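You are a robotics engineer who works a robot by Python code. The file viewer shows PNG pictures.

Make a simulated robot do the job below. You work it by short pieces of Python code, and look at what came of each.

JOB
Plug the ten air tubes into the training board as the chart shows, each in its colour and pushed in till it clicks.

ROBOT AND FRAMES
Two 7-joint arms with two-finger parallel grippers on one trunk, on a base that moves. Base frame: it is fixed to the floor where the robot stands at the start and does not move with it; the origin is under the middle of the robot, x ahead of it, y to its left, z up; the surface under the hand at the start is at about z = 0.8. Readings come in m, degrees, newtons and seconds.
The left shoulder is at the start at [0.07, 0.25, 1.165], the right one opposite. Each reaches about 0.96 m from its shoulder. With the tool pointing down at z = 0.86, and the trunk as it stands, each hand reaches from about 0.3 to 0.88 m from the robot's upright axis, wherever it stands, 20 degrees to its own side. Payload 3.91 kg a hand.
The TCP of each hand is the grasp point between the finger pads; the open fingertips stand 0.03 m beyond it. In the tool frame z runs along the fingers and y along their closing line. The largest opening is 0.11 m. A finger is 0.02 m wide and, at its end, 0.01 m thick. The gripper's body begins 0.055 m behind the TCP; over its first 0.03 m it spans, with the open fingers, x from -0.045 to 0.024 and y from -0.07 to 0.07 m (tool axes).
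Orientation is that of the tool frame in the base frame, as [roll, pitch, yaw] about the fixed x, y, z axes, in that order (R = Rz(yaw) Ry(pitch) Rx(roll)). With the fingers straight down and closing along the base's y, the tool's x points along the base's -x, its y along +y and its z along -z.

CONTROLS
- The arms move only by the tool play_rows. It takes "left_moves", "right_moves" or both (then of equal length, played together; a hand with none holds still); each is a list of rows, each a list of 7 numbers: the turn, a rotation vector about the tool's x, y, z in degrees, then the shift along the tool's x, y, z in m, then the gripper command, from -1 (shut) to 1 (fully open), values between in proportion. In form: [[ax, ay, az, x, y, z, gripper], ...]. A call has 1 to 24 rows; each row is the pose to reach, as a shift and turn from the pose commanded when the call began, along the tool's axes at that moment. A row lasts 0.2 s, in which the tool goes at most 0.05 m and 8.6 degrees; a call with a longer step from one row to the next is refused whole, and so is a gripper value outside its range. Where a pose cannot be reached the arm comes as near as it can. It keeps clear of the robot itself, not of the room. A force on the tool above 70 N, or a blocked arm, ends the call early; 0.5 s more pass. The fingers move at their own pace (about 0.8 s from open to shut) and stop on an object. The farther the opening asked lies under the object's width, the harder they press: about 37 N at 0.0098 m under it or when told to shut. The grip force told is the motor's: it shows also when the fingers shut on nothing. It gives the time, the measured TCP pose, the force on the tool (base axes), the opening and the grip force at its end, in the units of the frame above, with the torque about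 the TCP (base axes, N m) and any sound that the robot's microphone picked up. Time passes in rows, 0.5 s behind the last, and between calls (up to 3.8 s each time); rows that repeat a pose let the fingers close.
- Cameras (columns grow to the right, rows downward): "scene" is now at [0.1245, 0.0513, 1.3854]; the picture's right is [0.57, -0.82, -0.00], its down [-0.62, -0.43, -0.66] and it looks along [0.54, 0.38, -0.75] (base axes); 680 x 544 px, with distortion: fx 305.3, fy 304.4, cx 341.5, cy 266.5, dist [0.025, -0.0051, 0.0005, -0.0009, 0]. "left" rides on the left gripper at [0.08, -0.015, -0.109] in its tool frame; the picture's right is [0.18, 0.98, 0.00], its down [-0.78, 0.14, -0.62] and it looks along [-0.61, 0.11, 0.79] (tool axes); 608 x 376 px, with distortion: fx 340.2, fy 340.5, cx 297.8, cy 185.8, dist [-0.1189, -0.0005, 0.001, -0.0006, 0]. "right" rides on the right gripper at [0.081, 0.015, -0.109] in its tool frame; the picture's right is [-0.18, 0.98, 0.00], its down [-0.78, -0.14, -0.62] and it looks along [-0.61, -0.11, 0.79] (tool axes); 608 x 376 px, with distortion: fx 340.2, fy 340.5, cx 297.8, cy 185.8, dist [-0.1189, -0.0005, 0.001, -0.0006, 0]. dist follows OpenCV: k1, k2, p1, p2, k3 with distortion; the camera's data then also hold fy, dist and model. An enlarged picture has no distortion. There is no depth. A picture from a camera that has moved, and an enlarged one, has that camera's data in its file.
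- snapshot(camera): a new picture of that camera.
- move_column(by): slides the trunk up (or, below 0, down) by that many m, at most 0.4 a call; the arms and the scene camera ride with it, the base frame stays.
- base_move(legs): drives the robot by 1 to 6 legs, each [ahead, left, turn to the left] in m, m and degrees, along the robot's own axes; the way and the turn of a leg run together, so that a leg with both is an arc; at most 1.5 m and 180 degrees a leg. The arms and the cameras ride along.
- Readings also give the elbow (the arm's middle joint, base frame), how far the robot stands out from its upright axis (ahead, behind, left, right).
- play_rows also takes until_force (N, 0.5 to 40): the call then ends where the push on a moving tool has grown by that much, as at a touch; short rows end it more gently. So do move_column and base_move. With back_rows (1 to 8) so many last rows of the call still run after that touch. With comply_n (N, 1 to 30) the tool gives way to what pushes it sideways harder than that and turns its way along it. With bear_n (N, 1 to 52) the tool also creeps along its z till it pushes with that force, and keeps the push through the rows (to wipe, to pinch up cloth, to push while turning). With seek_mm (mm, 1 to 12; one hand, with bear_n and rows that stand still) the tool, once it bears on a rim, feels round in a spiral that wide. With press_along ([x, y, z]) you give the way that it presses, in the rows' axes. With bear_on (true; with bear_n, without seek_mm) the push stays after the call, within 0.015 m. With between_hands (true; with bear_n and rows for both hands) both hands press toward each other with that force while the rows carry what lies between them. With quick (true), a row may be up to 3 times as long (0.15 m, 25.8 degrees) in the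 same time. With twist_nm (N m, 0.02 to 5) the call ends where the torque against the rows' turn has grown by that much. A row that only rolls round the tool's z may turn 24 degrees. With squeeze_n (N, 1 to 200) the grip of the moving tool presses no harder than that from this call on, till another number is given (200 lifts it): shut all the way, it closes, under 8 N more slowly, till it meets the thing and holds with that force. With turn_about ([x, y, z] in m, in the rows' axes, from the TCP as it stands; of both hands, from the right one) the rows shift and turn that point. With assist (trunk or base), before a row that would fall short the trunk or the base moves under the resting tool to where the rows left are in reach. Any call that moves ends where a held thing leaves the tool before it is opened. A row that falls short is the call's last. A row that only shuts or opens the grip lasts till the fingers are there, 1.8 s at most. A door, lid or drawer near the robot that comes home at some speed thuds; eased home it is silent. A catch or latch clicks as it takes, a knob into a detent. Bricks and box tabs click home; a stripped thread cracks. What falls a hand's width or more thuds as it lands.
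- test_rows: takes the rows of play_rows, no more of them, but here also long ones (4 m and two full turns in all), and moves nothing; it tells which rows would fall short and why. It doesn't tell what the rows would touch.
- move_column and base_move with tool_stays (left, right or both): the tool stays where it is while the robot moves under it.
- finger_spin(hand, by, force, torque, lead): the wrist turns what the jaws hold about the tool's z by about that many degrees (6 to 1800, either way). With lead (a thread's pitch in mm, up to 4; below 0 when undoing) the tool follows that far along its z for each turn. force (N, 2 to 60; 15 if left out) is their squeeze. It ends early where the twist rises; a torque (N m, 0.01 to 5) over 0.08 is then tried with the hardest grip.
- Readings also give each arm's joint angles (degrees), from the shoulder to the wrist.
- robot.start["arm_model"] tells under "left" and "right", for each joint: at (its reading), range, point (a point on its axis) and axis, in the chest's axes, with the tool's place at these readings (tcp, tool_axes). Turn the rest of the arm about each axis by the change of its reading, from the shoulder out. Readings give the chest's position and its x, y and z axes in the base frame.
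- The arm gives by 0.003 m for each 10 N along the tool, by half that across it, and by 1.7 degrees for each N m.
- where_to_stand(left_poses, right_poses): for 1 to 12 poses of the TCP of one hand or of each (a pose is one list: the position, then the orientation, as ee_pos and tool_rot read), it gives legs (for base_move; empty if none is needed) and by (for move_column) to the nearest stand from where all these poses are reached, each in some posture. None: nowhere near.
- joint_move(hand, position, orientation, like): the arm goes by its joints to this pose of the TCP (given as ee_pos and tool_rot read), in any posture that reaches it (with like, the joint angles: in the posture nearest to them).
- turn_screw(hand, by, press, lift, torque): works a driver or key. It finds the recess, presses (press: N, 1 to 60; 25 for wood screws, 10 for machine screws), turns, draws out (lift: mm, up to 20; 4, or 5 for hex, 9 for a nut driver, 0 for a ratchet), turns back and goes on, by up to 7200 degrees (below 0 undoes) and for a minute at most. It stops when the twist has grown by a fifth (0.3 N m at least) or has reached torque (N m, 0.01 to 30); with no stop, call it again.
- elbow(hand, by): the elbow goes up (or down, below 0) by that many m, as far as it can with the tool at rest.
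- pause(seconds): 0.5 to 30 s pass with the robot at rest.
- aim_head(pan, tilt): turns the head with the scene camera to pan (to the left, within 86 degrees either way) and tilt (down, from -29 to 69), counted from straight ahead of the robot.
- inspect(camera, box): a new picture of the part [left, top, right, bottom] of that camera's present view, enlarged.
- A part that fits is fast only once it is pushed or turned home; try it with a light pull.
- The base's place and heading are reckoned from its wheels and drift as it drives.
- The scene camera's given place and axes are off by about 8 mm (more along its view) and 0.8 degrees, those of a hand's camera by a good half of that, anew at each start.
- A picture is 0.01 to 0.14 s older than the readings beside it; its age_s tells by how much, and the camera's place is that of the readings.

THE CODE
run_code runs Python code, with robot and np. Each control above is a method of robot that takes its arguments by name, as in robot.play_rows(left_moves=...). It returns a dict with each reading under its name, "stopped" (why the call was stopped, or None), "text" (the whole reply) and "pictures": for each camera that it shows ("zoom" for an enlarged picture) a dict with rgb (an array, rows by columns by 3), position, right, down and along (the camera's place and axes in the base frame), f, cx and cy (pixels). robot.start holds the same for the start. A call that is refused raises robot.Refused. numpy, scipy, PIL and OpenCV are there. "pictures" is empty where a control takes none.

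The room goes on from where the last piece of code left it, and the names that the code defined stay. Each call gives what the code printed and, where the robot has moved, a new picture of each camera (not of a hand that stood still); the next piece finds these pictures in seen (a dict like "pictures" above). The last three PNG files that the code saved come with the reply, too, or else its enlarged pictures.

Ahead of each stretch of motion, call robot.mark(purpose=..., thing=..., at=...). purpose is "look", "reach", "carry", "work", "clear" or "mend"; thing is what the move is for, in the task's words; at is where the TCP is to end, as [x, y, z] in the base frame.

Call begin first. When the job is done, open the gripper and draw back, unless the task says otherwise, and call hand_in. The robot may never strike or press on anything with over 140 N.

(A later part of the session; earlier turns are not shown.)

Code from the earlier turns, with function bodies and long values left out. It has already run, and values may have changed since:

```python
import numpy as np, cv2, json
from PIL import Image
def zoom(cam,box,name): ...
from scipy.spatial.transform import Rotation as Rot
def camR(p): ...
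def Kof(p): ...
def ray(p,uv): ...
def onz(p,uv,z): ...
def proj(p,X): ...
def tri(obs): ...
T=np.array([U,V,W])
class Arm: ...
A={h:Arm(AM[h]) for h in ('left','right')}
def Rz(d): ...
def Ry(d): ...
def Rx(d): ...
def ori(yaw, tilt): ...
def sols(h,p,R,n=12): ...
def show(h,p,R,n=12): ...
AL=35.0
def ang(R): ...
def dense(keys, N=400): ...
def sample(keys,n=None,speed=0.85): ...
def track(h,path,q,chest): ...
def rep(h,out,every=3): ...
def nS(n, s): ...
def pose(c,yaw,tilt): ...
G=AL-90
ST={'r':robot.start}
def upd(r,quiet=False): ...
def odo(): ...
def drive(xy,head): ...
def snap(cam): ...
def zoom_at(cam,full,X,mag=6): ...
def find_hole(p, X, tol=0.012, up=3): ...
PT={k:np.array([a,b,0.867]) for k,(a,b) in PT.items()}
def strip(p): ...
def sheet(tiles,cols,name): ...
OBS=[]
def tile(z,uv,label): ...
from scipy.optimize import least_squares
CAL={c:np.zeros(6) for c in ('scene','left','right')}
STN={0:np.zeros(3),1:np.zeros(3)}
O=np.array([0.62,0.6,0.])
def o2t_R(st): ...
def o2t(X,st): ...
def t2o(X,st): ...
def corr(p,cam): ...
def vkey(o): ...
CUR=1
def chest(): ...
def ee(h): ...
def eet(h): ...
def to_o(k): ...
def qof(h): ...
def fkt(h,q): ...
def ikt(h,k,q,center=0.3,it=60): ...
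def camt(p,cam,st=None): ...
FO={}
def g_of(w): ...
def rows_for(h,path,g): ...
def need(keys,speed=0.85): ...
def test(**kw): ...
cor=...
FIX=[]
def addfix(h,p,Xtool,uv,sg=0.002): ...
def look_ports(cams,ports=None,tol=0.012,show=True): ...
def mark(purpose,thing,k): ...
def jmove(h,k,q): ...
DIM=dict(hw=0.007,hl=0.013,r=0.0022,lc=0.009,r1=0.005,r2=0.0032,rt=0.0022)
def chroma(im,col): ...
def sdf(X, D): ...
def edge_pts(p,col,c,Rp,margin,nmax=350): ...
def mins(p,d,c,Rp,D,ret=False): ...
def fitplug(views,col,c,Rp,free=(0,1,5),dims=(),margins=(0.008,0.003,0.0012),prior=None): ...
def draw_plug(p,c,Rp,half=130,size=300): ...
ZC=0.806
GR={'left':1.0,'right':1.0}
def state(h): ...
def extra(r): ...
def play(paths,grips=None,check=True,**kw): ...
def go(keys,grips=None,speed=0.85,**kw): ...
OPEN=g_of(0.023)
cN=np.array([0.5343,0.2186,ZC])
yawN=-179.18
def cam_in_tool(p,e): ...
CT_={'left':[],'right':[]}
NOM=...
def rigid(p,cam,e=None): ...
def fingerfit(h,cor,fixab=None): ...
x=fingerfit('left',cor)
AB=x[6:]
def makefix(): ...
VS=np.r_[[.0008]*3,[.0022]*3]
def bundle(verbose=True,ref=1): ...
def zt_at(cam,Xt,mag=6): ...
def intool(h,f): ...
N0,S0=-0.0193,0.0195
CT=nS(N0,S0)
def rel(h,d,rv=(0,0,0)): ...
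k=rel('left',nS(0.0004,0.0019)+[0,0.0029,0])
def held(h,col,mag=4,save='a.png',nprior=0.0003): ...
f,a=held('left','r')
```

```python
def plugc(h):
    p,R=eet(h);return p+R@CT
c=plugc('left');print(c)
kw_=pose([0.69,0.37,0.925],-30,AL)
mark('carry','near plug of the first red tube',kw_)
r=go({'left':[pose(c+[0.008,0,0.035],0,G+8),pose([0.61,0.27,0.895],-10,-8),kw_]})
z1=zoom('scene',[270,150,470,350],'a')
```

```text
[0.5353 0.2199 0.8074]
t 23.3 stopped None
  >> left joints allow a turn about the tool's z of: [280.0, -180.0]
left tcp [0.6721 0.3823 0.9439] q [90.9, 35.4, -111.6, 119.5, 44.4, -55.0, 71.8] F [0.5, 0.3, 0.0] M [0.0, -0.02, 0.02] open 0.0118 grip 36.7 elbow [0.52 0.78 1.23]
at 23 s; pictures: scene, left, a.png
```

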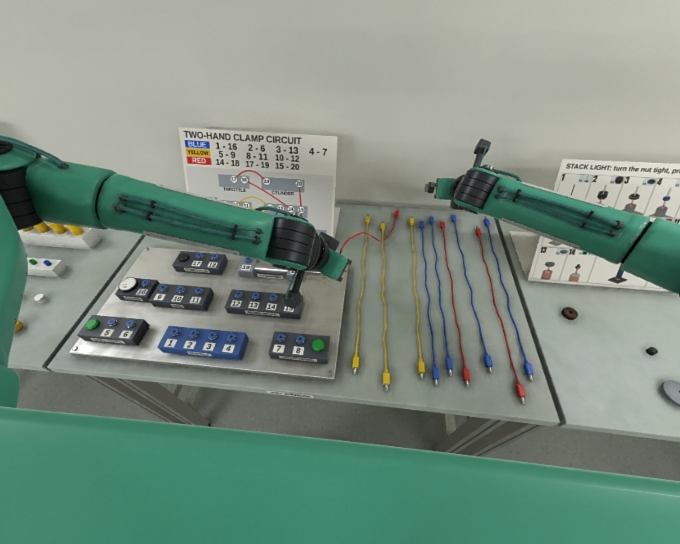

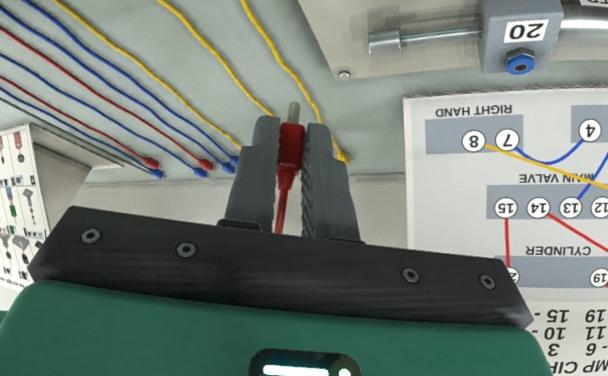

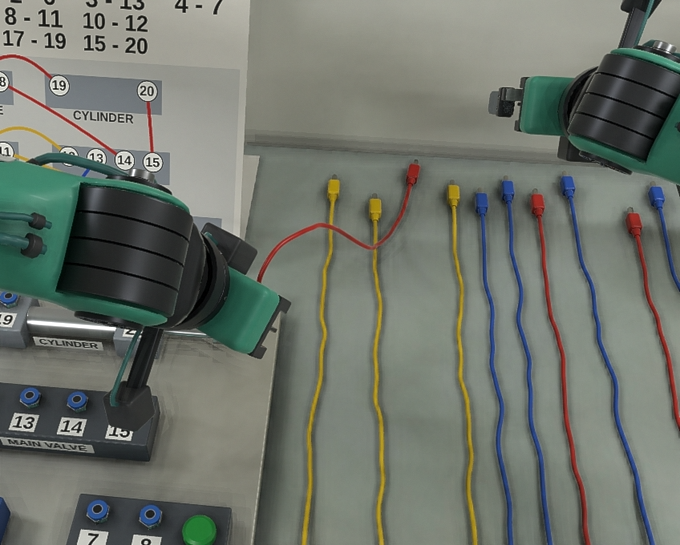

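```python
look_ports(['left'])
def blob(p,col,X,rad=0.03):
    # centre of the thickest part of that colour near X
    m=(chroma(p['rgb'],col)>1).astype(np.uint8);dt=cv2.distanceTransform(m,cv2.DIST_L2,5);dt=cv2.GaussianBlur(dt,(0,0),3)
    yy,xx=np.nonzero(dt>0.0022*p['f']/np.linalg.norm(X-p['position']))
    if len(xx)<2: return None
    w=onz(p,np.c_[xx,yy],X[2]);k=np.linalg.norm(w-X,axis=1)<rad
    if not k.any(): return None
    i=np.argmax(dt[yy,xx]*k);near=np.linalg.norm(w-w[i],axis=1)<0.014;ww=dt[yy,xx]**3*near
    return (w*ww[:,None]).sum(0)/ww.sum()
def find_plug(cam,col,X,yaw,rad=0.02,mag=6,z=None,tries=(0,)):
    X=np.r_[X[:2],ZC if z is None else z];p=zt_at(cam,X,mag);c=blob(p,col,X,rad)
    if c is None: print('no blob');Image.fromarray(p['rgb']).save('a.png');return None,p
    fs=[fitplug([p],col,c,Rz(yaw+d),margins=(0.005,0.002,0.001)) for d in tries];fs=[f for f in fs if f]
    f=min(fs,key=lambda f:f['med']/sum(f['n']))
    print(cam,col,f['c'],'yaw %.1f med %.3f'%(f['yaw'],f['med']),f['n']);return f,p
fb,b=find_plug('scene','r',[1.0,0.228],-8)
fc,c=find_plug('right','r',fb['c'],fb['yaw'],mag=4)
sheet([draw_plug(b,fb['c'],fb['R'],size=400),draw_plug(c,fc['c'],fc['R'],size=400)],2,'a.png')
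Image.fromarray(snap('right')['rgb']).save('b.png')
```

```text
left [(20, [-0.3, -1.6])]
scene r [1.0172 0.2278 0.806 ] yaw -11.6 med 0.254 [117]
right r [1.0147 0.2261 0.806 ] yaw -10.0 med 0.091 [264]
at 23 s; pictures: a.png, b.png
```

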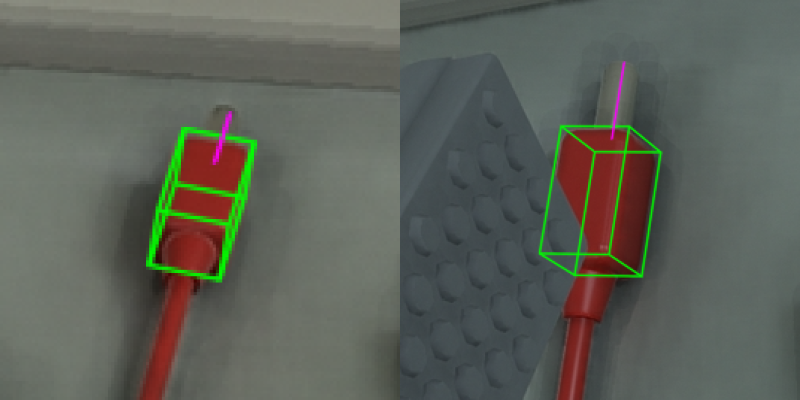

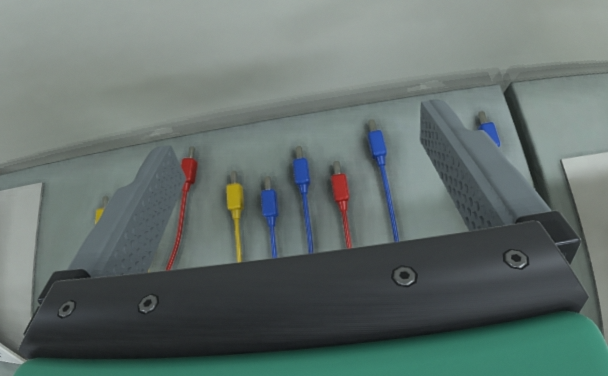

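```python
kh=pose(fc['c']+[-0.004,0,0.035],fc['yaw']+180,G)
mark('reach','far plug of the first red tube',pose(fc['c'],fc['yaw']+180,G))
r=go({'right':[pose(fc['c']+[-0.015,-0.02,0.09],fc['yaw']+183,G),kh],'left':[pose([0.66,0.38,0.915],-30,AL)]},{'right':OPEN},speed=0.6)
fc,c=find_plug('right','r',fc['c'],fc['yaw'],mag=4);intool('right',fc)
Image.fromarray(np.hstack([c['rgb'],draw_plug(c,fc['c'],fc['R'],size=378)])).save('a.png')
for i,b_ in enumerate([[215,115,316,178],[300,105,401,168]]):
    p=robot.inspect(camera='right',box=b_)['pictures']['zoom'];p['ee']=ee('right');p['op']=ST['r']['right_opening'];FO['right',2+i]=p
sheet([FO['right',2]['rgb'],FO['right',3]['rgb']],2,'b.png')
z1=zoom('scene',[300,160,480,304],'c')
```

```text
t 26.1 stopped None
  >> left joints allow a turn about the tool's z of: [280.0, -180.0] | right joints allow a turn about the tool's z of: [300.0, -100.0]
right tcp [0.9934 0.2306 0.8621] q [68.4, 8.5, -88.9, 49.2, 17.4, -51.3, -98.4] F [0.0, -0.1, -0.5] M [0.0, 0.05, 0.02] open 0.0225 grip 0.1 elbow [0.57 0.03 1.07]
left tcp [0.6442 0.3868 0.9341] q [88.8, 36.8, -111.8, 123.5, 40.4, -57.1, 74.2] F [-0.2, -0.1, -0.4] M [-0.01, -0.01, -0.03] open 0.0118 grip 37.1 elbow [0.52 0.79 1.21]
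right r [1.0152 0.2294 0.806 ] yaw -18.1 med 0.098 [597]
in tool: n -0.0561 y -0.0028 s 0.0217 axis tilt n -0.0 y 8.1 med 0.098 [597]
at 26 s; pictures: scene, right, left, a.png, b.png, c.png
```

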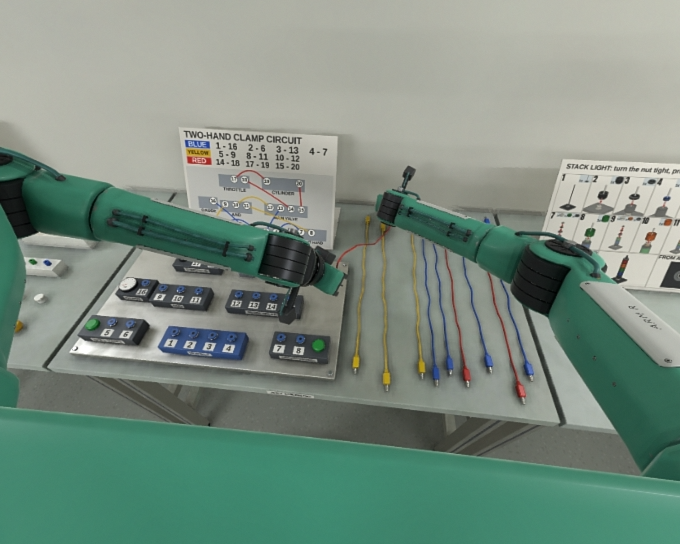

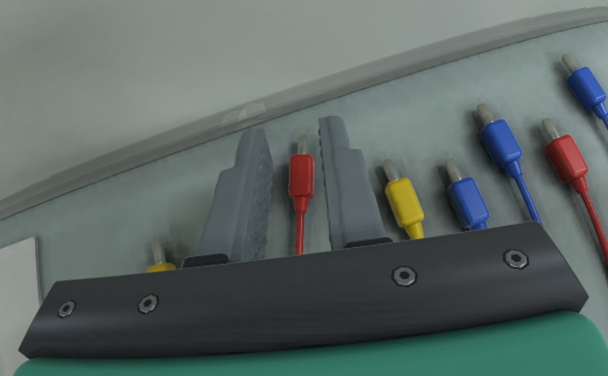

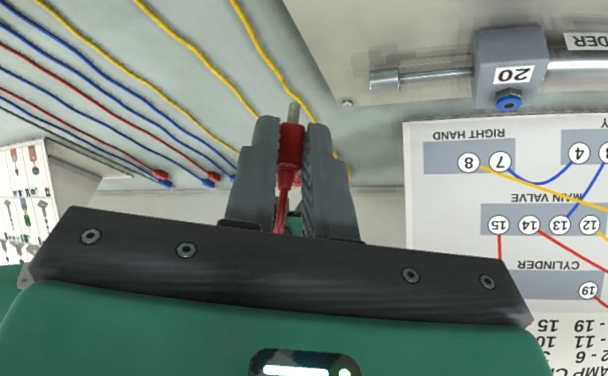

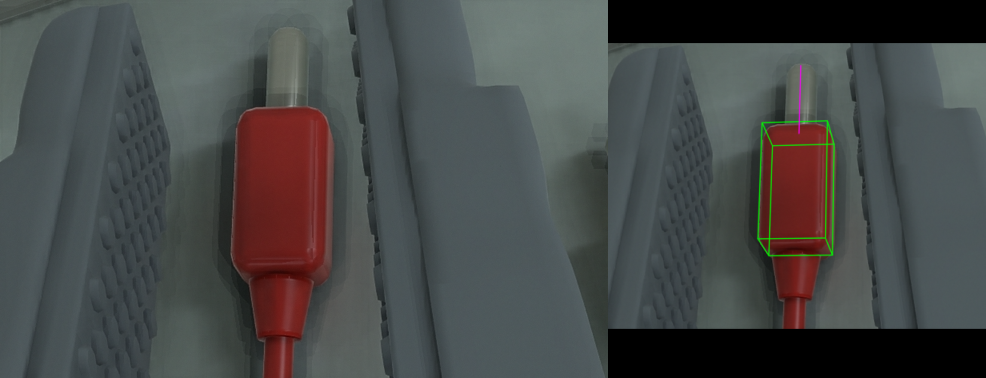

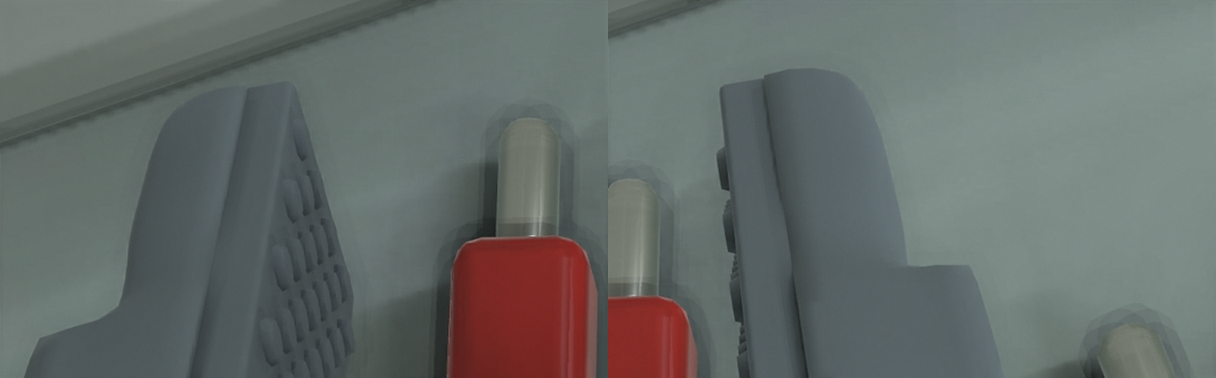

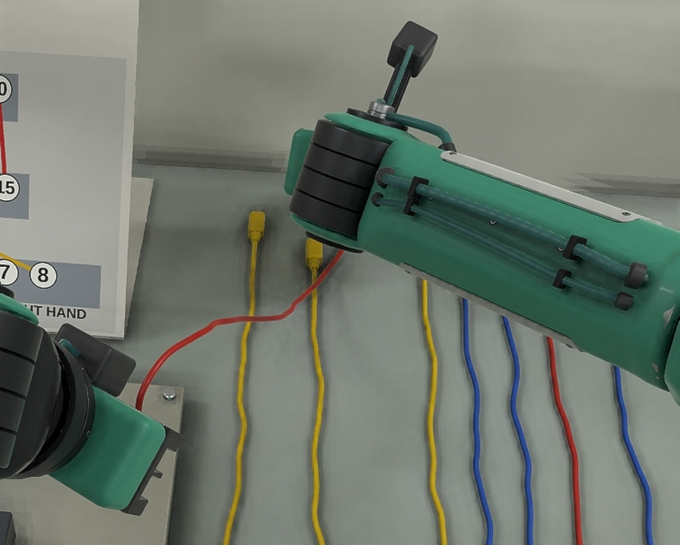

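```python
cor[('right',2)]=[(294,81),(353,293)];cor[('right',3)]=[(112,85)]
fingerfit('right',cor,AB);makefix();bundle()
fc,c=find_plug('right','r',fc['c'],fc['yaw'],mag=4);intool('right',fc)
def touch_path(h,c,yaw,below=0.006):
    k1=pose(c+[0,0,0.007],yaw+180,G);n=need([eet(h),k1],0.25)
    return sample([eet(h),k1],n)+[pose(c+[0,0,dz],yaw+180,G) for dz in np.arange(0.0055,-below,-0.0015)]
r=play({'right':touch_path('right',fc['c'],-15)},until_force=2.5)
p,R=eet('right')
fc,c=find_plug('right','r',fc['c'],fc['yaw'],mag=4,z=p[2]-0.0193);intool('right',fc)
Image.fromarray(np.hstack([c['rgb'],draw_plug(c,fc['c'],fc['R'],size=378)])).save('a.png')
```

```text
right [ 0.7 -2.3  8. ] [-0.15  0.06  0.92] [0.0099 0.0008] [-0.7 -0.1  1.8  0.9 -0.9 -3.9 -0.6  7.2 -0.5 -2.1  1.4  1.2 -0.3 -2.4 -1.4  0.6  1.5 -1.1  0.2]
rms 0.27 max 0.8 fix max 8.2 zport 0.8518 +- 0.0007 pitch 0.04206
scene [  5.1   6.4 -13.5] [0.01 0.01 0.55] sd [1.  0.8 1. ] [0.07 0.09 0.08]
left [ 2.9  1.  -2.6] [-0.06  0.12  0.02] sd [0.3 0.2 0.3] [0.08 0.09 0.07]
right [ 1. -2.  8.] [-0.   -0.03  0.65] sd [0.3 0.5 0.3] [0.19 0.12 0.08]
view dev max 0.86 0.11
right r [1.0153 0.2294 0.806 ] yaw -18.1 med 0.090 [596]
in tool: n -0.0561 y -0.0028 s 0.0217 axis tilt n -0.0 y 8.1 med 0.090 [596]
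t 29.4 stopped stopped in row 12 (right hand): the force on the tool changed by as much as was asked; the commanded pose now lies on the row's line, as far along as the tool got
  >> right joints allow a turn about the tool's z of: [300.0, -90.0] | stopped in row 12 (right hand): the force on the tool changed by as much as was asked; the commanded pose now lies on the row's line, as far along as the tool got
right tcp [0.997  0.237  0.8266] q [65.8, 2.3, -88.9, 38.2, 14.4, -49.8, -93.9] F [0.7, -0.1, 1.3] M [0.02, -0.04, 0.04] open 0.0225 grip 0.1 elbow [0.56 0.07 1.06]
right r [1.0152 0.2311 0.8073] yaw -18.1 med 0.096 [695]
in tool: n -0.0194 y 0.0009 s 0.0190 axis tilt n -0.2 y 3.0 med 0.096 [695]
at 29 s; pictures: scene, right, a.png
```

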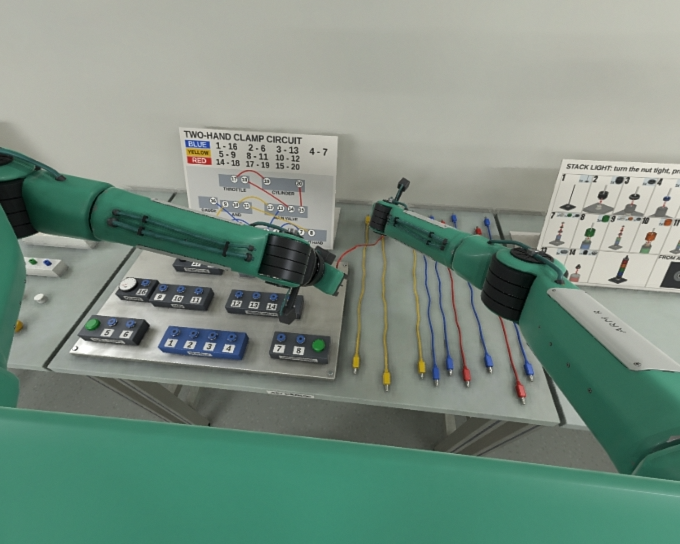

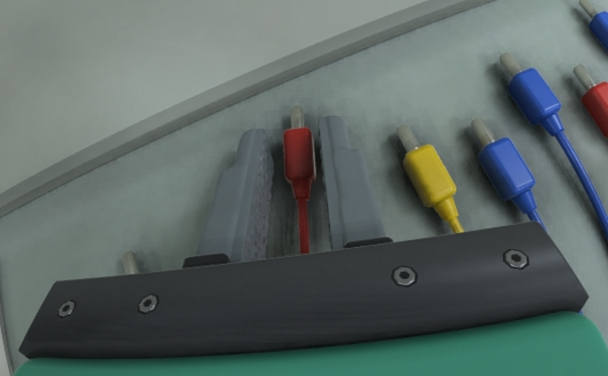

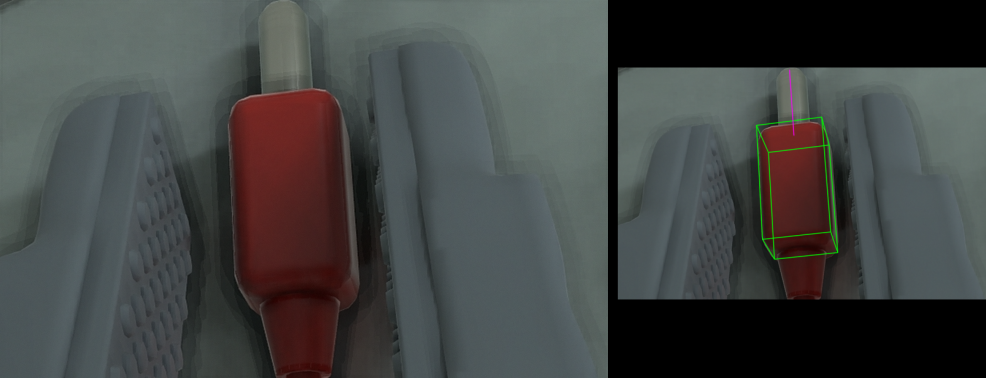

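```python
k=rel('right',nS(0.0004,-0.0005)+[0,0.0009,0])
r=play({'right':[k,k]},{'right':[OPEN,-1]},check=False)
def held(h,col,mag=4,save=None):
    p,R=eet(h);a=zt_at(h,p+R@nS(N0,S0+0.008),mag)
    Rp=np.array([nS(0,1),np.cross(nS(1,0),nS(0,1)),nS(1,0)]).T
    # work in the plug's nominal frame
    q=dict(a);M=(R@Rp).T;q['position']=M@(a['position']-p)
    for kk in ('right','down','along'): q[kk]=M@a[kk]
    f=fitplug([q],col,[S0,0,N0],np.eye(3),free=(0,1),margins=(0.004,0.001,0.0005))
    print(h,'held s %.4f y %.4f med %.3f'%(f['c'][0],f['c'][1],f['med']),f['n'])
    im=np.hstack([a['rgb'],draw_plug(q,f['c'],f['R'],size=378)])
    if save: Image.fromarray(im).save(save)
    return f,q,im
fR,qR_,imR=held('right','r');fL,qL_,imL=held('left','r')
Image.fromarray(np.vstack([imL,imR])).save('a.png')
ZP=PT[1][2]
def over(n,h_,yaw,d=(0,0)):  # stem tip h_ above port n
    return pose(PT[n]+[d[0],d[1],0.025+h_],yaw,AL)
def sim(keys,speed=0.85):
    ks={h:[eet(h)]+list(k) for h,k in keys.items()};n=max(need(k,speed) for k in ks.values());out={}
    for h,k in ks.items():
        q=qof(h);o=[]
        for kk in sample(k,n):
            q,e,_=ikt(h,kk,q,center=0.15,it=30);x,R,ps=fkt(h,q);o.append((q,e,ps,kk))
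        out[h]=o
    for i in range(n):
        if i%2 and i!=n-1: continue
        s='%2d'%i
        for h in out:
            q,e,ps,kk=out[h][i];s+=' | %s c%s m%3d e%.3f el%s wr%s'%(h[0],(kk[0]+kk[1]@CT).round(2),A[h].margin(q).min(),e,ps[3].round(2),ps[5].round(2))
        if len(out)==2:
            cs=[out[h][i][3][0]+out[h][i][3][1]@CT for h in out];ws=[out[h][i][2][5] for h in out];s+=' d%.2f w%.2f'%(np.linalg.norm(cs[0]-cs[1]),np.linalg.norm(ws[0]-ws[1]))
        print(s)
    print(robot.test_rows(**{h+'_moves':rows_for(h,sample(k,n),GR[h]) for h,k in ks.items()})['text'] if n<=24 else 'n=%d'%n)
c=plugc('right')
keys={'right':[pose(c+[-0.02,0,0.05],162,G+8),pose([0.87,0.29,0.95],115,0),pose([0.735,0.52,0.96],50,AL)],
      'left':[pose([0.665,0.42,0.94],-30,AL),pose([0.69,0.55,0.96],-30,AL),over(17,0.03,-30)]}
sim(keys)
```

```text
t 30.0 stopped None
  >> right joints allow a turn about the tool's z of: [300.0, -90.0]
right tcp [0.9956 0.235  0.8251] q [65.8, 2.6, -88.9, 38.8, 14.2, -50.2, -93.7] F [0.1, -0.8, 2.4] M [-0.05, -0.04, 0.02] open 0.0122 grip 36.9 elbow [0.56 0.07 1.06]
right held s 0.0198 y 0.0002 med 0.066 [326]
left held s 0.0204 y -0.0000 med 0.080 [383]
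 0 | r c[1.01 0.23 0.82] m 26 e0.000 el[0.56 0.06 1.07] wr[0.85 0.28 0.96] | l c[0.66 0.38 0.92] m 20 e0.000 el[0.5  0.81 1.18] wr[0.55 0.45 1.1 ] d0.39 w0.37
 2 | r c[0.98 0.23 0.88] m 29 e0.000 el[0.57 0.04 1.09] wr[0.85 0.28 1.04] | l c[0.66 0.42 0.94] m 18 e0.000 el[0.47 0.84 1.16] wr[0.55 0.48 1.11] d0.37 w0.36
 4 | r c[0.95 0.24 0.9 ] m 28 e0.000 el[0.58 0.05 1.12] wr[0.86 0.29 1.09] | l c[0.67 0.45 0.95] m 17 e0.000 el[0.44 0.87 1.16] wr[0.56 0.52 1.12] d0.36 w0.38
 6 | r c[0.93 0.25 0.92] m 27 e0.000 el[0.59 0.05 1.14] wr[0.87 0.29 1.13] | l c[0.68 0.49 0.95] m 18 e0.000 el[0.41 0.89 1.16] wr[0.57 0.55 1.13] d0.35 w0.40
 8 | r c[0.91 0.26 0.94] m 26 e0.000 el[0.59 0.06 1.16] wr[0.88 0.29 1.15] | l c[0.68 0.53 0.96] m 19 e0.000 el[0.38 0.91 1.16] wr[0.57 0.59 1.13] d0.34 w0.43
10 | r c[0.88 0.28 0.95] m 25 e0.000 el[0.59 0.05 1.18] wr[0.88 0.29 1.17] | l c[0.69 0.56 0.96] m 21 e0.000 el[0.36 0.92 1.16] wr[0.58 0.63 1.14] d0.33 w0.45
12 | r c[0.84 0.32 0.95] m 29 e0.000 el[0.59 0.03 1.18] wr[0.85 0.29 1.17] | l c[0.7  0.6  0.96] m 24 e0.000 el[0.34 0.93 1.17] wr[0.59 0.66 1.13] d0.31 w0.45
14 | r c[0.81 0.36 0.95] m 33 e0.000 el[0.59 0.01 1.17] wr[0.82 0.31 1.16] | l c[0.71 0.63 0.95] m 27 e0.000 el[0.32 0.94 1.17] wr[0.6  0.7  1.13] d0.29 w0.45
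16 | r c[0.79 0.4  0.96] m 33 e0.000 el[0.59 0.01 1.16] wr[0.77 0.33 1.16] | l c[0.72 0.67 0.94] m 32 e0.000 el[0.31 0.94 1.17] wr[0.61 0.73 1.12] d0.27 w0.44
18 | r c[0.77 0.45 0.96] m 32 e0.000 el[0.59 0.02 1.15] wr[0.73 0.36 1.15] | l c[0.73 0.7  0.93] m 36 e0.000 el[0.3  0.94 1.17] wr[0.62 0.77 1.1 ] d0.26 w0.42
20 | r c[0.75 0.5  0.96] m 29 e0.000 el[0.58 0.04 1.13] wr[0.68 0.4  1.14] | l c[0.74 0.74 0.91] m 42 e0.000 el[0.3  0.94 1.17] wr[0.63 0.8  1.09] d0.24 w0.41
22 | r c[0.74 0.52 0.96] m 26 e0.000 el[0.58 0.06 1.12] wr[0.65 0.42 1.14] | l c[0.74 0.75 0.91] m 44 e0.000 el[0.29 0.94 1.16] wr[0.63 0.82 1.08] d0.24 w0.40
every row is in reach
at 30 s; pictures: scene, right, a.png
```

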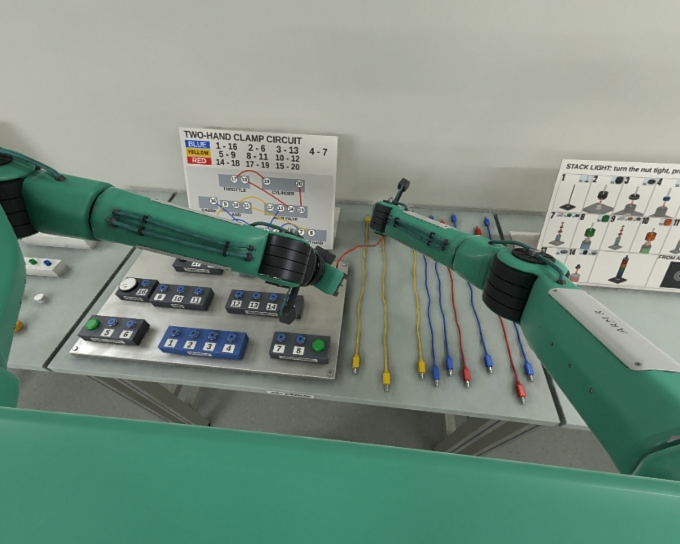

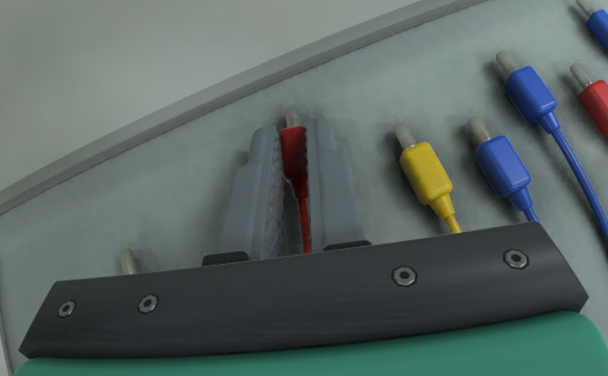

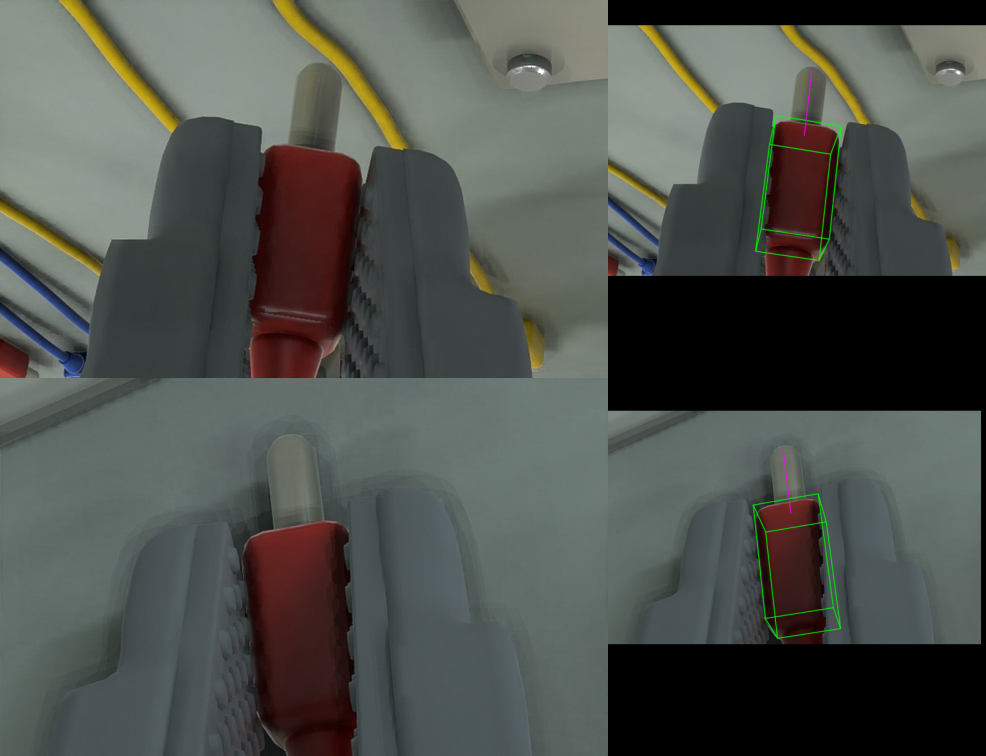

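```python
mark('carry','first red tube to ports 17 and 19',keys['left'][-1])
r=go(keys)
look_ports(['left','right','scene'])
fL,qL_,imL=held('left','r');fR,qR_,imR=held('right','r')
Image.fromarray(np.vstack([imL,imR])).save('a.png')
z1=zoom('scene',[120,130,370,330],'b')
```

```text
t 35.7 stopped None
  >> left joints allow a turn about the tool's z of: [160.0, -180.0] | right joints allow a turn about the tool's z of: [50.0, -220.0]
right tcp [0.7234 0.5041 0.9824] q [49.1, -5.3, -52.7, 87.7, 31.2, -84.6, 13.7] F [-0.4, 0.2, 0.0] M [0.0, -0.02, 0.0] open 0.0121 grip 37.2 elbow [0.5  0.12 0.98]
left tcp [0.7279 0.7606 0.9255] q [98.5, 73.0, -122.1, 100.0, 92.0, -31.0, -6.5] F [0.1, -0.4, 0.4] M [-0.03, 0.04, 0.0] open 0.0118 grip 36.6 elbow [0.32 0.94 1.24]
left [(17, [0.8, 1.1]), (18, [1.0, 1.1]), (19, [1.2, 0.9]), (20, [1.4, 0.5])]
right [(9, [-0.4, 2.5]), (10, [-0.3, 1.7]), (11, [-0.2, 1.1]), (16, [-0.4, 3.6]), (17, [-0.3, 2.0]), (18, [-0.3, 1.4]), (19, [-0.5, 0.7])]
scene [(1, [-0.3, -0.1]), (2, [-0.3, 0.0]), (3, [-0.2, 0.1]), (4, [-0.3, 0.0]), (5, [-0.4, 0.0]), (6, [-0.3, 0.0]), (7, [-0.1, 0.0]), (8, [-0.3, -0.1]), (9, [-0.3, 0.0]), (10, [-0.2, 0.1]), (11, [-0.2, 0.2]), (12, [-0.3, 0.0]), (13, [-0.2, 0.1]), (14, [-0.1, 0.1]), (15, [-0.2, 0.0]), (16, [-0.3, 0.2]), (17, [-0.4, 0.1]), (18, [-0.3, 0.0]), (19, [-0.3, 0.1]), (20, [-0.2, -0.0])]
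left held s 0.0204 y -0.0000 med 0.097 [393]
right held s 0.0199 y 0.0001 med 0.104 [307]
at 36 s; pictures: scene, right, left, a.png, b.png
```

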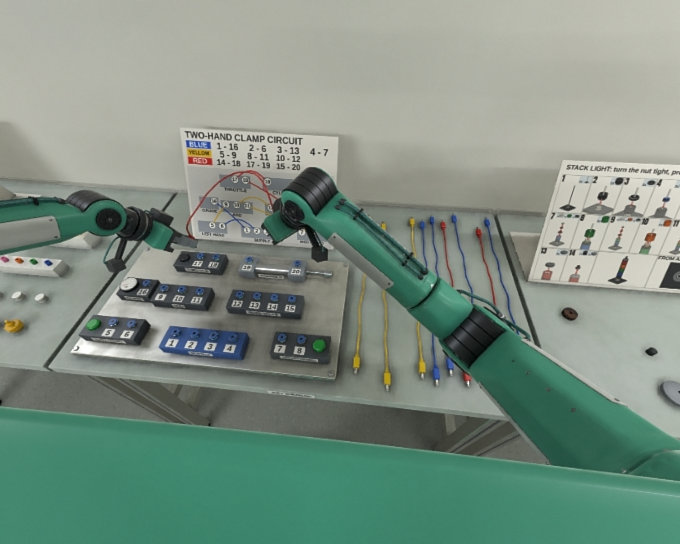

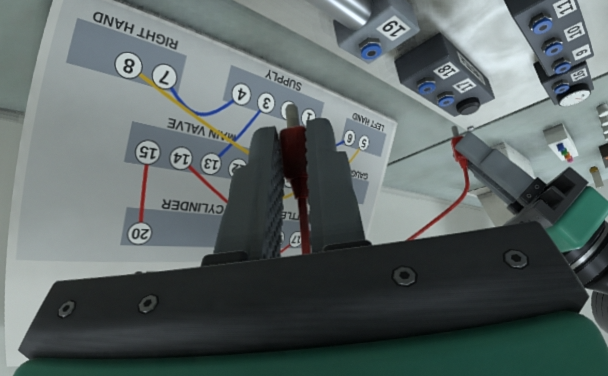

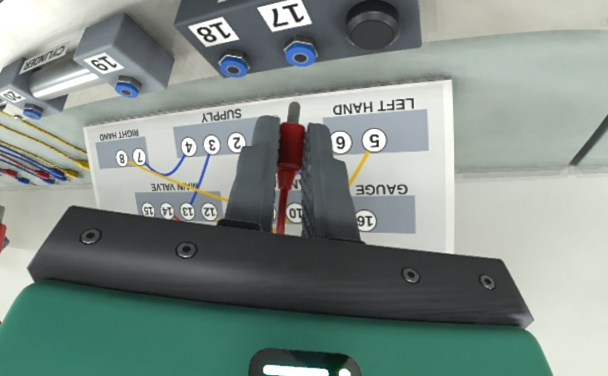

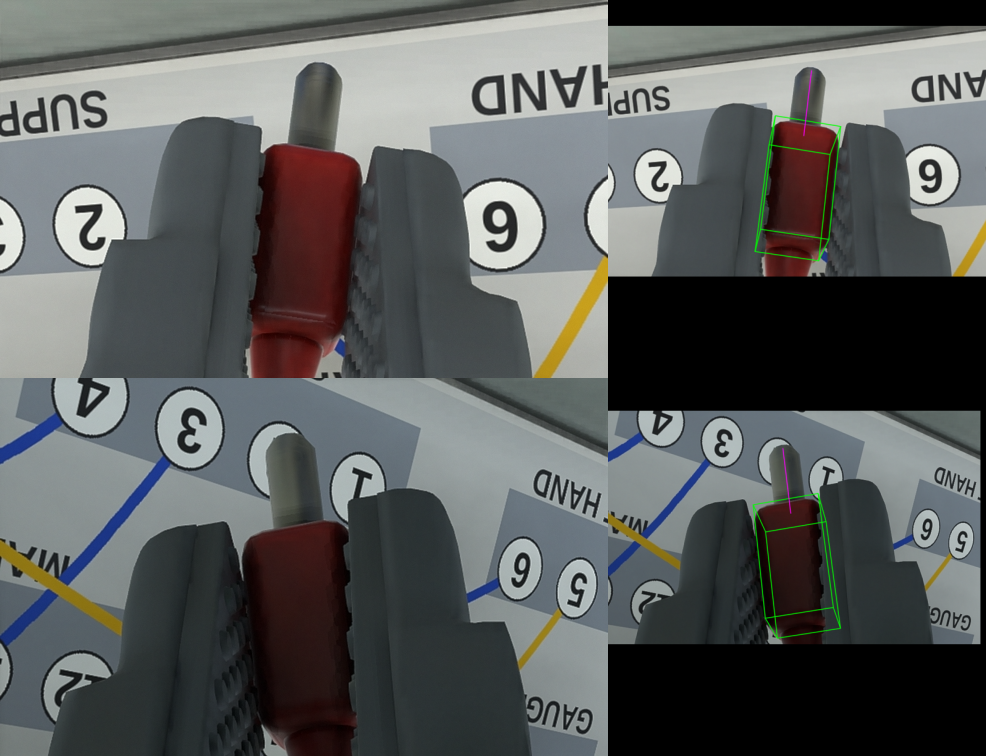

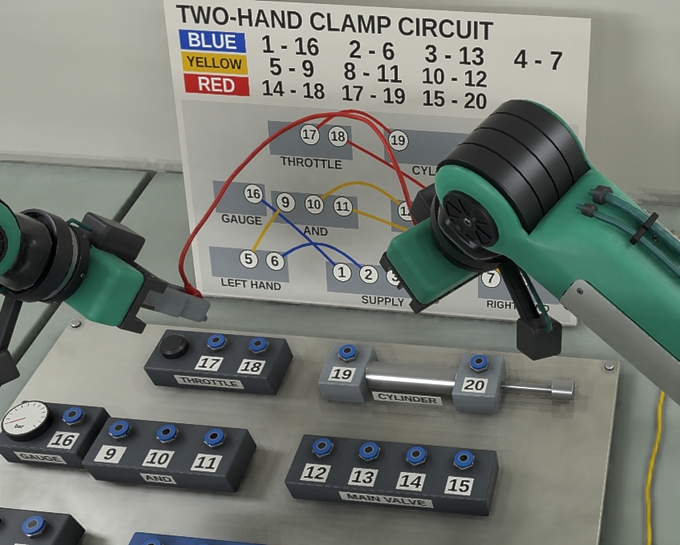

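```python
bundle()
USED=set()
def locate(h,target=None,tol=0.008,show=True,ports=None):
    # true tool pose in the table frame from the free ports that the hand camera sees
    full=corr(rigid(snap(h),h),h);p0,R0_=eet(h);D=[]
    for n in (ports or PT):
        if n in USED: continue
        X=t2o(PT[n],CUR);d=X-full['position']
        if d@full['along']<0.66*np.linalg.norm(d) or np.linalg.norm(d)>0.45: continue
        z=zoom_at(h,full,X)
        if z is None: continue
        zc=corr(rigid(z,h),h);b=find_hole(zc,X,tol)
        if b is None: continue
        OBS.append(dict(cam=h,st=CUR,n=n,p=strip(z),uv=b[0]))
        zt_=camt(rigid(z,h),h);Rc=camR(zt_);v=Rc.T@ray(zt_,b[0]);D.append((n,Rc,zt_['position'],v[:2]/v[2]))
    def f(x):
        dR=Rot.from_rotvec(x[3:]).as_matrix();r=[]
        for n,Rc,pc,xy in D:
            y=(dR@Rc).T@(PT[n]-(p0+x[:3]+dR@(pc-p0)));r+=list((y[:2]/y[2]-xy)/(0.0003 if n==target else 0.0007))
        return np.r_[r,x[:3]/[0.004,0.004,0.001],x[3:]/[0.0025,0.0025,0.006]]
    s=least_squares(f,np.zeros(6),x_scale=1e-3,loss='soft_l1',f_scale=2.);x=s.x
    if show: print(h,'ports',[d[0] for d in D],'dp',(x[:3]*1e3).round(1),'drot',np.degrees(x[3:]).round(2),'res',np.abs(s.fun[:-6]).max().round(1) if D else None)
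    return p0+x[:3],Rot.from_rotvec(x[3:]).as_matrix()@R0_,[d[0] for d in D]
pT,RT,_=locate('left',17)
tip=pT+RT@nS(N0,0.0204+0.025);print('tip - port',((tip-PT[17])*1e3).round(1),'axis',RT@nS(0,1))
c=zt_at('right',pT+RT@CT,6)
Rp=RT@np.array([nS(0,1),np.cross(nS(1,0),nS(0,1)),nS(1,0)]).T
Image.fromarray(np.hstack([c['rgb'],draw_plug(c,pT+RT@nS(N0,.0204),Rp,size=378)])).save('a.png')
```

```text
rms 0.28 max 0.9 fix max 8.5 zport 0.8512 +- 0.0005 pitch 0.0421
scene [  5.4   6.6 -13. ] [ 0.01 -0.02  0.56] sd [0.9 0.7 0.9] [0.06 0.08 0.08]
left [ 2.9  1.1 -2.5] [-0.03  0.12  0.02] sd [0.2 0.2 0.3] [0.07 0.08 0.06]
right [ 1.5 -1.5  8. ] [ 0.21 -0.18  0.57] sd [0.3 0.3 0.2] [0.1  0.09 0.07]
view dev max 1.01 0.16
left ports [17, 18, 19, 20] dp [-0.3  0.9 -1. ] drot [ 0.04  0.01 -0.04] res 0.3
tip - port [-0.1  0.  27.8] axis [-0.0016  0.0016 -1.    ]
at 36 s; pictures: a.png
```

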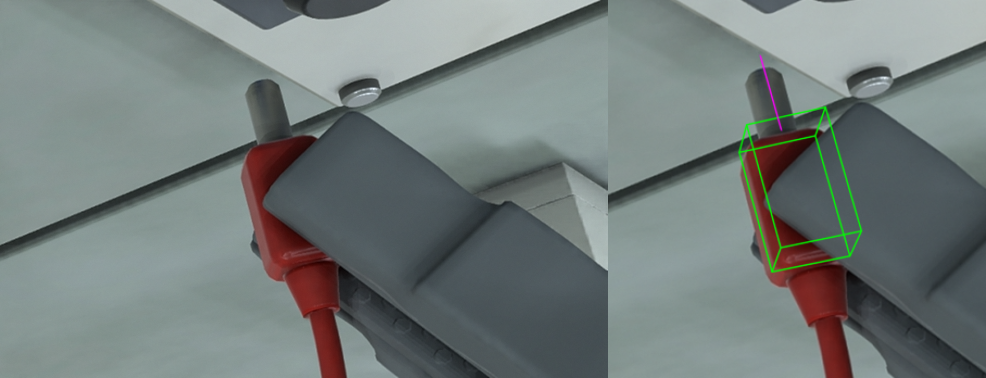

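```python
SH={'left':0.0204,'right':0.0199}
def tipvec(h): return nS(N0,SH[h]+0.025)
def world_shift(h,d,RT):
    return rel(h,RT.T@np.array(d))
mark('work','press the red plug into port 17',over(17,-0.014,-30))
k=world_shift('left',PT[17]+[0,0,0.003]-tip,RT)
r=go({'left':[k]},speed=0.3)
pT,RT,_=locate('left',17);tip=pT+RT@tipvec('left');print('tip - port',((tip-PT[17])*1e3).round(1),'axis',RT@nS(0,1))
a=zt_at('left',tip,5);c=zt_at('right',tip,6)
sheet([a['rgb'][:376],c['rgb'][:376]],2,'a.png')
```

```text
t 37.1 stopped None
  >> left joints allow a turn about the tool's z of: [160.0, -180.0]
left tcp [0.7248 0.762  0.8988] q [95.4, 72.1, -122.3, 98.7, 91.5, -27.9, -6.8] F [-0.2, 0.2, 0.5] M [0.03, 0.01, 0.0] open 0.0118 grip 37.0 elbow [0.32 0.94 1.23]
left ports [18, 19, 20] dp [1.6 0.3 0.3] drot [ 0.01 -0.   -0.07] res 0.1
tip - port [-1.2  0.8  2.5] axis [ 0.0001  0.0002 -1.    ]
at 37 s; pictures: scene, left, a.png
```

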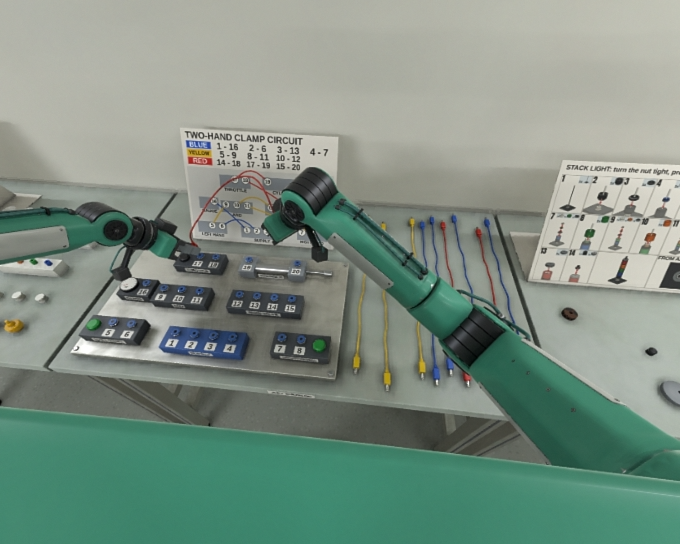

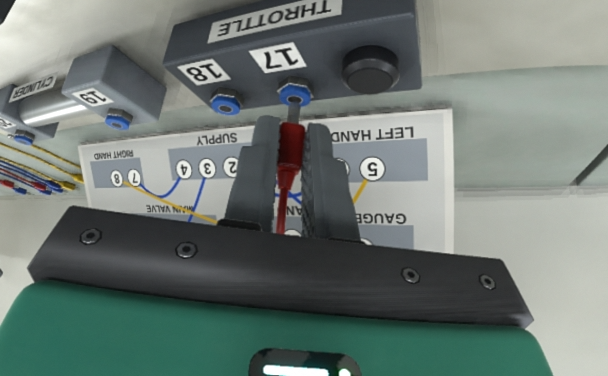

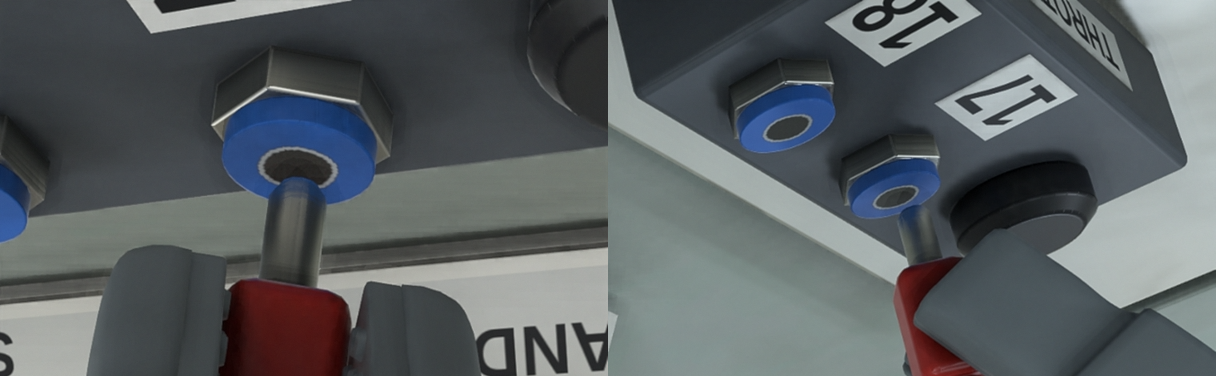

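```python
d0=np.array([0.0015,-0.0009,0])
z0=eet('left')[0][2]
path=[world_shift('left',d0+[0,0,-dz],RT) for dz in [0.0003]+list(np.arange(0.002,0.0261,0.002))]
r=play({'left':path},until_force=22)
print('sank',z0-eet('left')[0][2])
pT,RT,_=locate('left',17,ports=[18,19,20]);tip=pT+RT@tipvec('left');print('tip - port',((tip-PT[17])*1e3).round(1))
a=zt_at('left',PT[17],5);c=zt_at('right',PT[17],6)
sheet([a['rgb'][:376],c['rgb'][:376]],2,'a.png')
```

```text
t 40.1 stopped None
  >> left joints allow a turn about the tool's z of: [160.0, -190.0] | heard: snap
left tcp [0.7273 0.761  0.8827] q [92.4, 70.7, -121.8, 96.6, 93.1, -25.2, -8.6] F [-7.5, -1.3, 17.4] M [-0.22, -0.03, -0.09] open 0.0118 grip 36.8 elbow [0.33 0.94 1.22]
sank 0.016100000000000003
left ports [18, 19] dp [ 0.4  0.7 -0.3] drot [ 0.03  0.   -0.02] res 0.1
tip - port [  0.3  -0.1 -14. ]
at 40 s; pictures: scene, left, a.png
```

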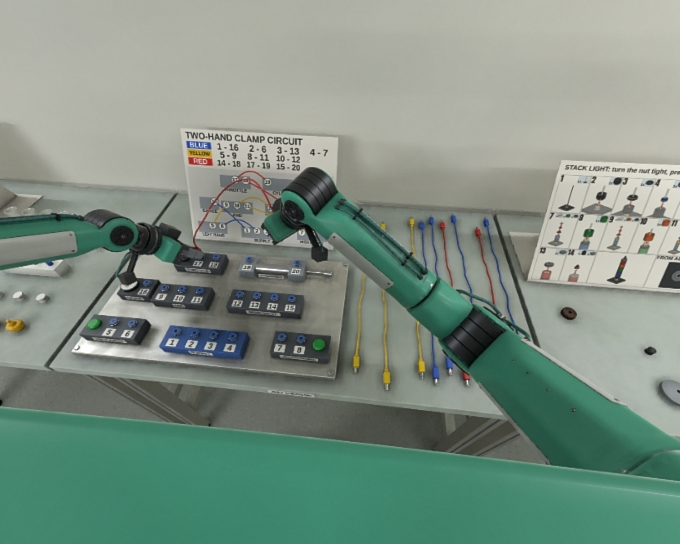

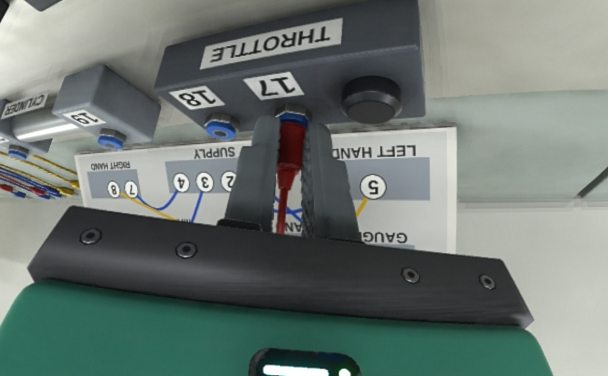

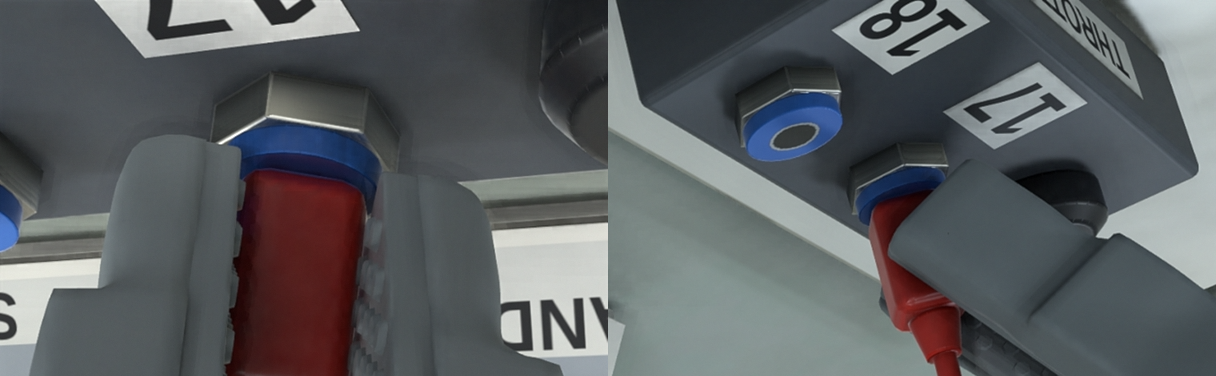

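```python
path=[world_shift('left',[0,0,dz],RT) for dz in (0.005,0.009,0.0115,0.0115)]
r=play({'left':path},check=False)
pT,RT,_=locate('left',17,ports=[18,19,20]);tip=pT+RT@tipvec('left');print('tip - port',((tip-PT[17])*1e3).round(1))
a=zt_at('left',PT[17],5);c=zt_at('right',PT[17],6)
sheet([a['rgb'][:376],c['rgb'][:376]],2,'a.png')
```

```text
t 41.0 stopped None
  >> left joints allow a turn about the tool's z of: [160.0, -180.0]
left tcp [0.7278 0.7608 0.8831] q [92.8, 70.8, -121.7, 97.1, 92.3, -26.6, -7.7] F [-4.2, -1.9, -4.7] M [-0.07, 0.12, -0.05] open 0.0118 grip 36.9 elbow [0.33 0.94 1.22]
left ports [18, 19] dp [ 0.4  0.7 -0.3] drot [ 0.04  0.   -0.04] res 0.2
tip - port [  0.2  -0.1 -13.9]
at 41 s; pictures: scene, a.png
```

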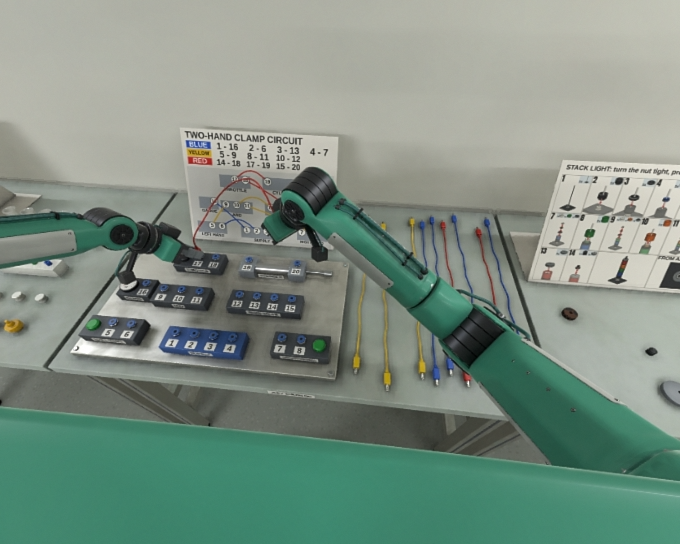

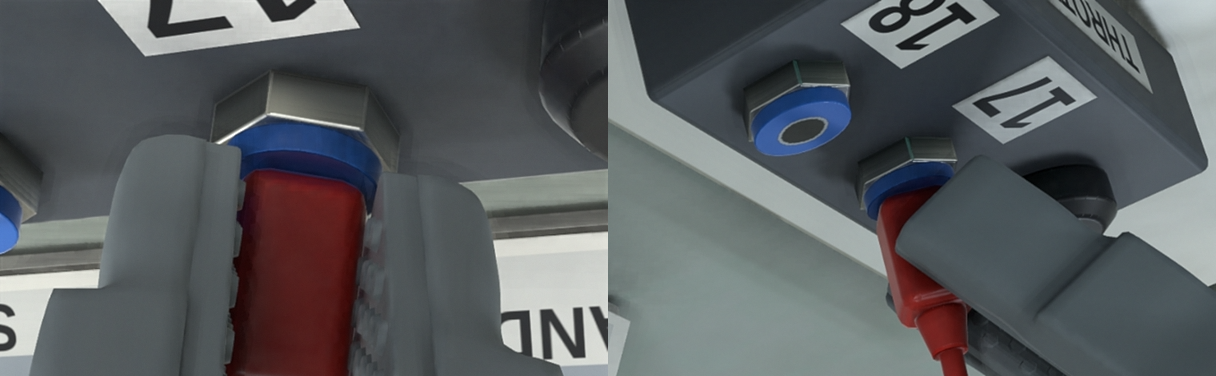

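```python
USED.add(17)
def release_paths(h,away,other=None,speed=0.8,first=0.045):
    k0=rel(h,nS(0,0.0015));p,R=k0
    k1=(p+R@nS(0.7*first,-0.7*first),R)
    ks={h:[k0,k1]+list(away)}
    if other: ks.update({o:[eet(o)]+list(v) for o,v in other.items()})
    n=max(need(k,speed) for k in ks.values())
    paths={o:([k[0],k[0]]+sample(k,n)) for o,k in ks.items()}
    return paths,{h:OPEN}
awayL=pose([0.60,0.82,1.0],-30,20)
paths,gr=release_paths('left',[awayL],{'right':[pose(PT[19]+[-0.003,-0.02,0.075],42,AL),over(19,0.007,40)]},speed=0.6)
mark('carry','second end of the red tube to port 19',over(19,0.007,40))
r=play(paths,gr)
fR,_,imR=held('right','r');SH['right']=fR['c'][0]
pT,RT,_=locate('right',19);tip=pT+RT@tipvec('right');print('tip - port',((tip-PT[19])*1e3).round(1),'axis',RT@nS(0,1))
a=zt_at('right',tip,5);c=zt_at('scene',tip,6)
Image.fromarray(np.hstack([a['rgb'][:376],c['rgb'][84:460]])).save('a.png')
```

```text
t 43.9 stopped None
  >> left joints allow a turn about the tool's z of: [160.0, -180.0] | right joints allow a turn about the tool's z of: [0.0, -240.0]
left tcp [0.5889 0.8279 1.0239] q [105.7, 94.7, -107.8, 115.0, 91.1, -68.2, -10.6] F [0.2, -0.6, 0.2] M [0.02, 0.01, -0.01] open 0.0225 grip 0.2 elbow [0.17 0.97 1.22]
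right tcp [0.7284 0.6073 0.9022] q [50.1, -17.9, -61.7, 64.8, 20.5, -71.5, 27.6] F [1.1, -1.0, -0.6] M [-0.01, 0.01, 0.05] open 0.0121 grip 36.3 elbow [0.49 0.21 0.99]
right held s 0.0198 y -0.0000 med 0.094 [276]
right ports [18, 19] dp [ 1.4  0.7 -0.6] drot [-0.07  0.    0.1 ] res 0.3
tip - port [ 0.4 -0.2  5.7] axis [ 0.0045 -0.0012 -1.    ]
at 44 s; pictures: scene, right, left, a.png
```

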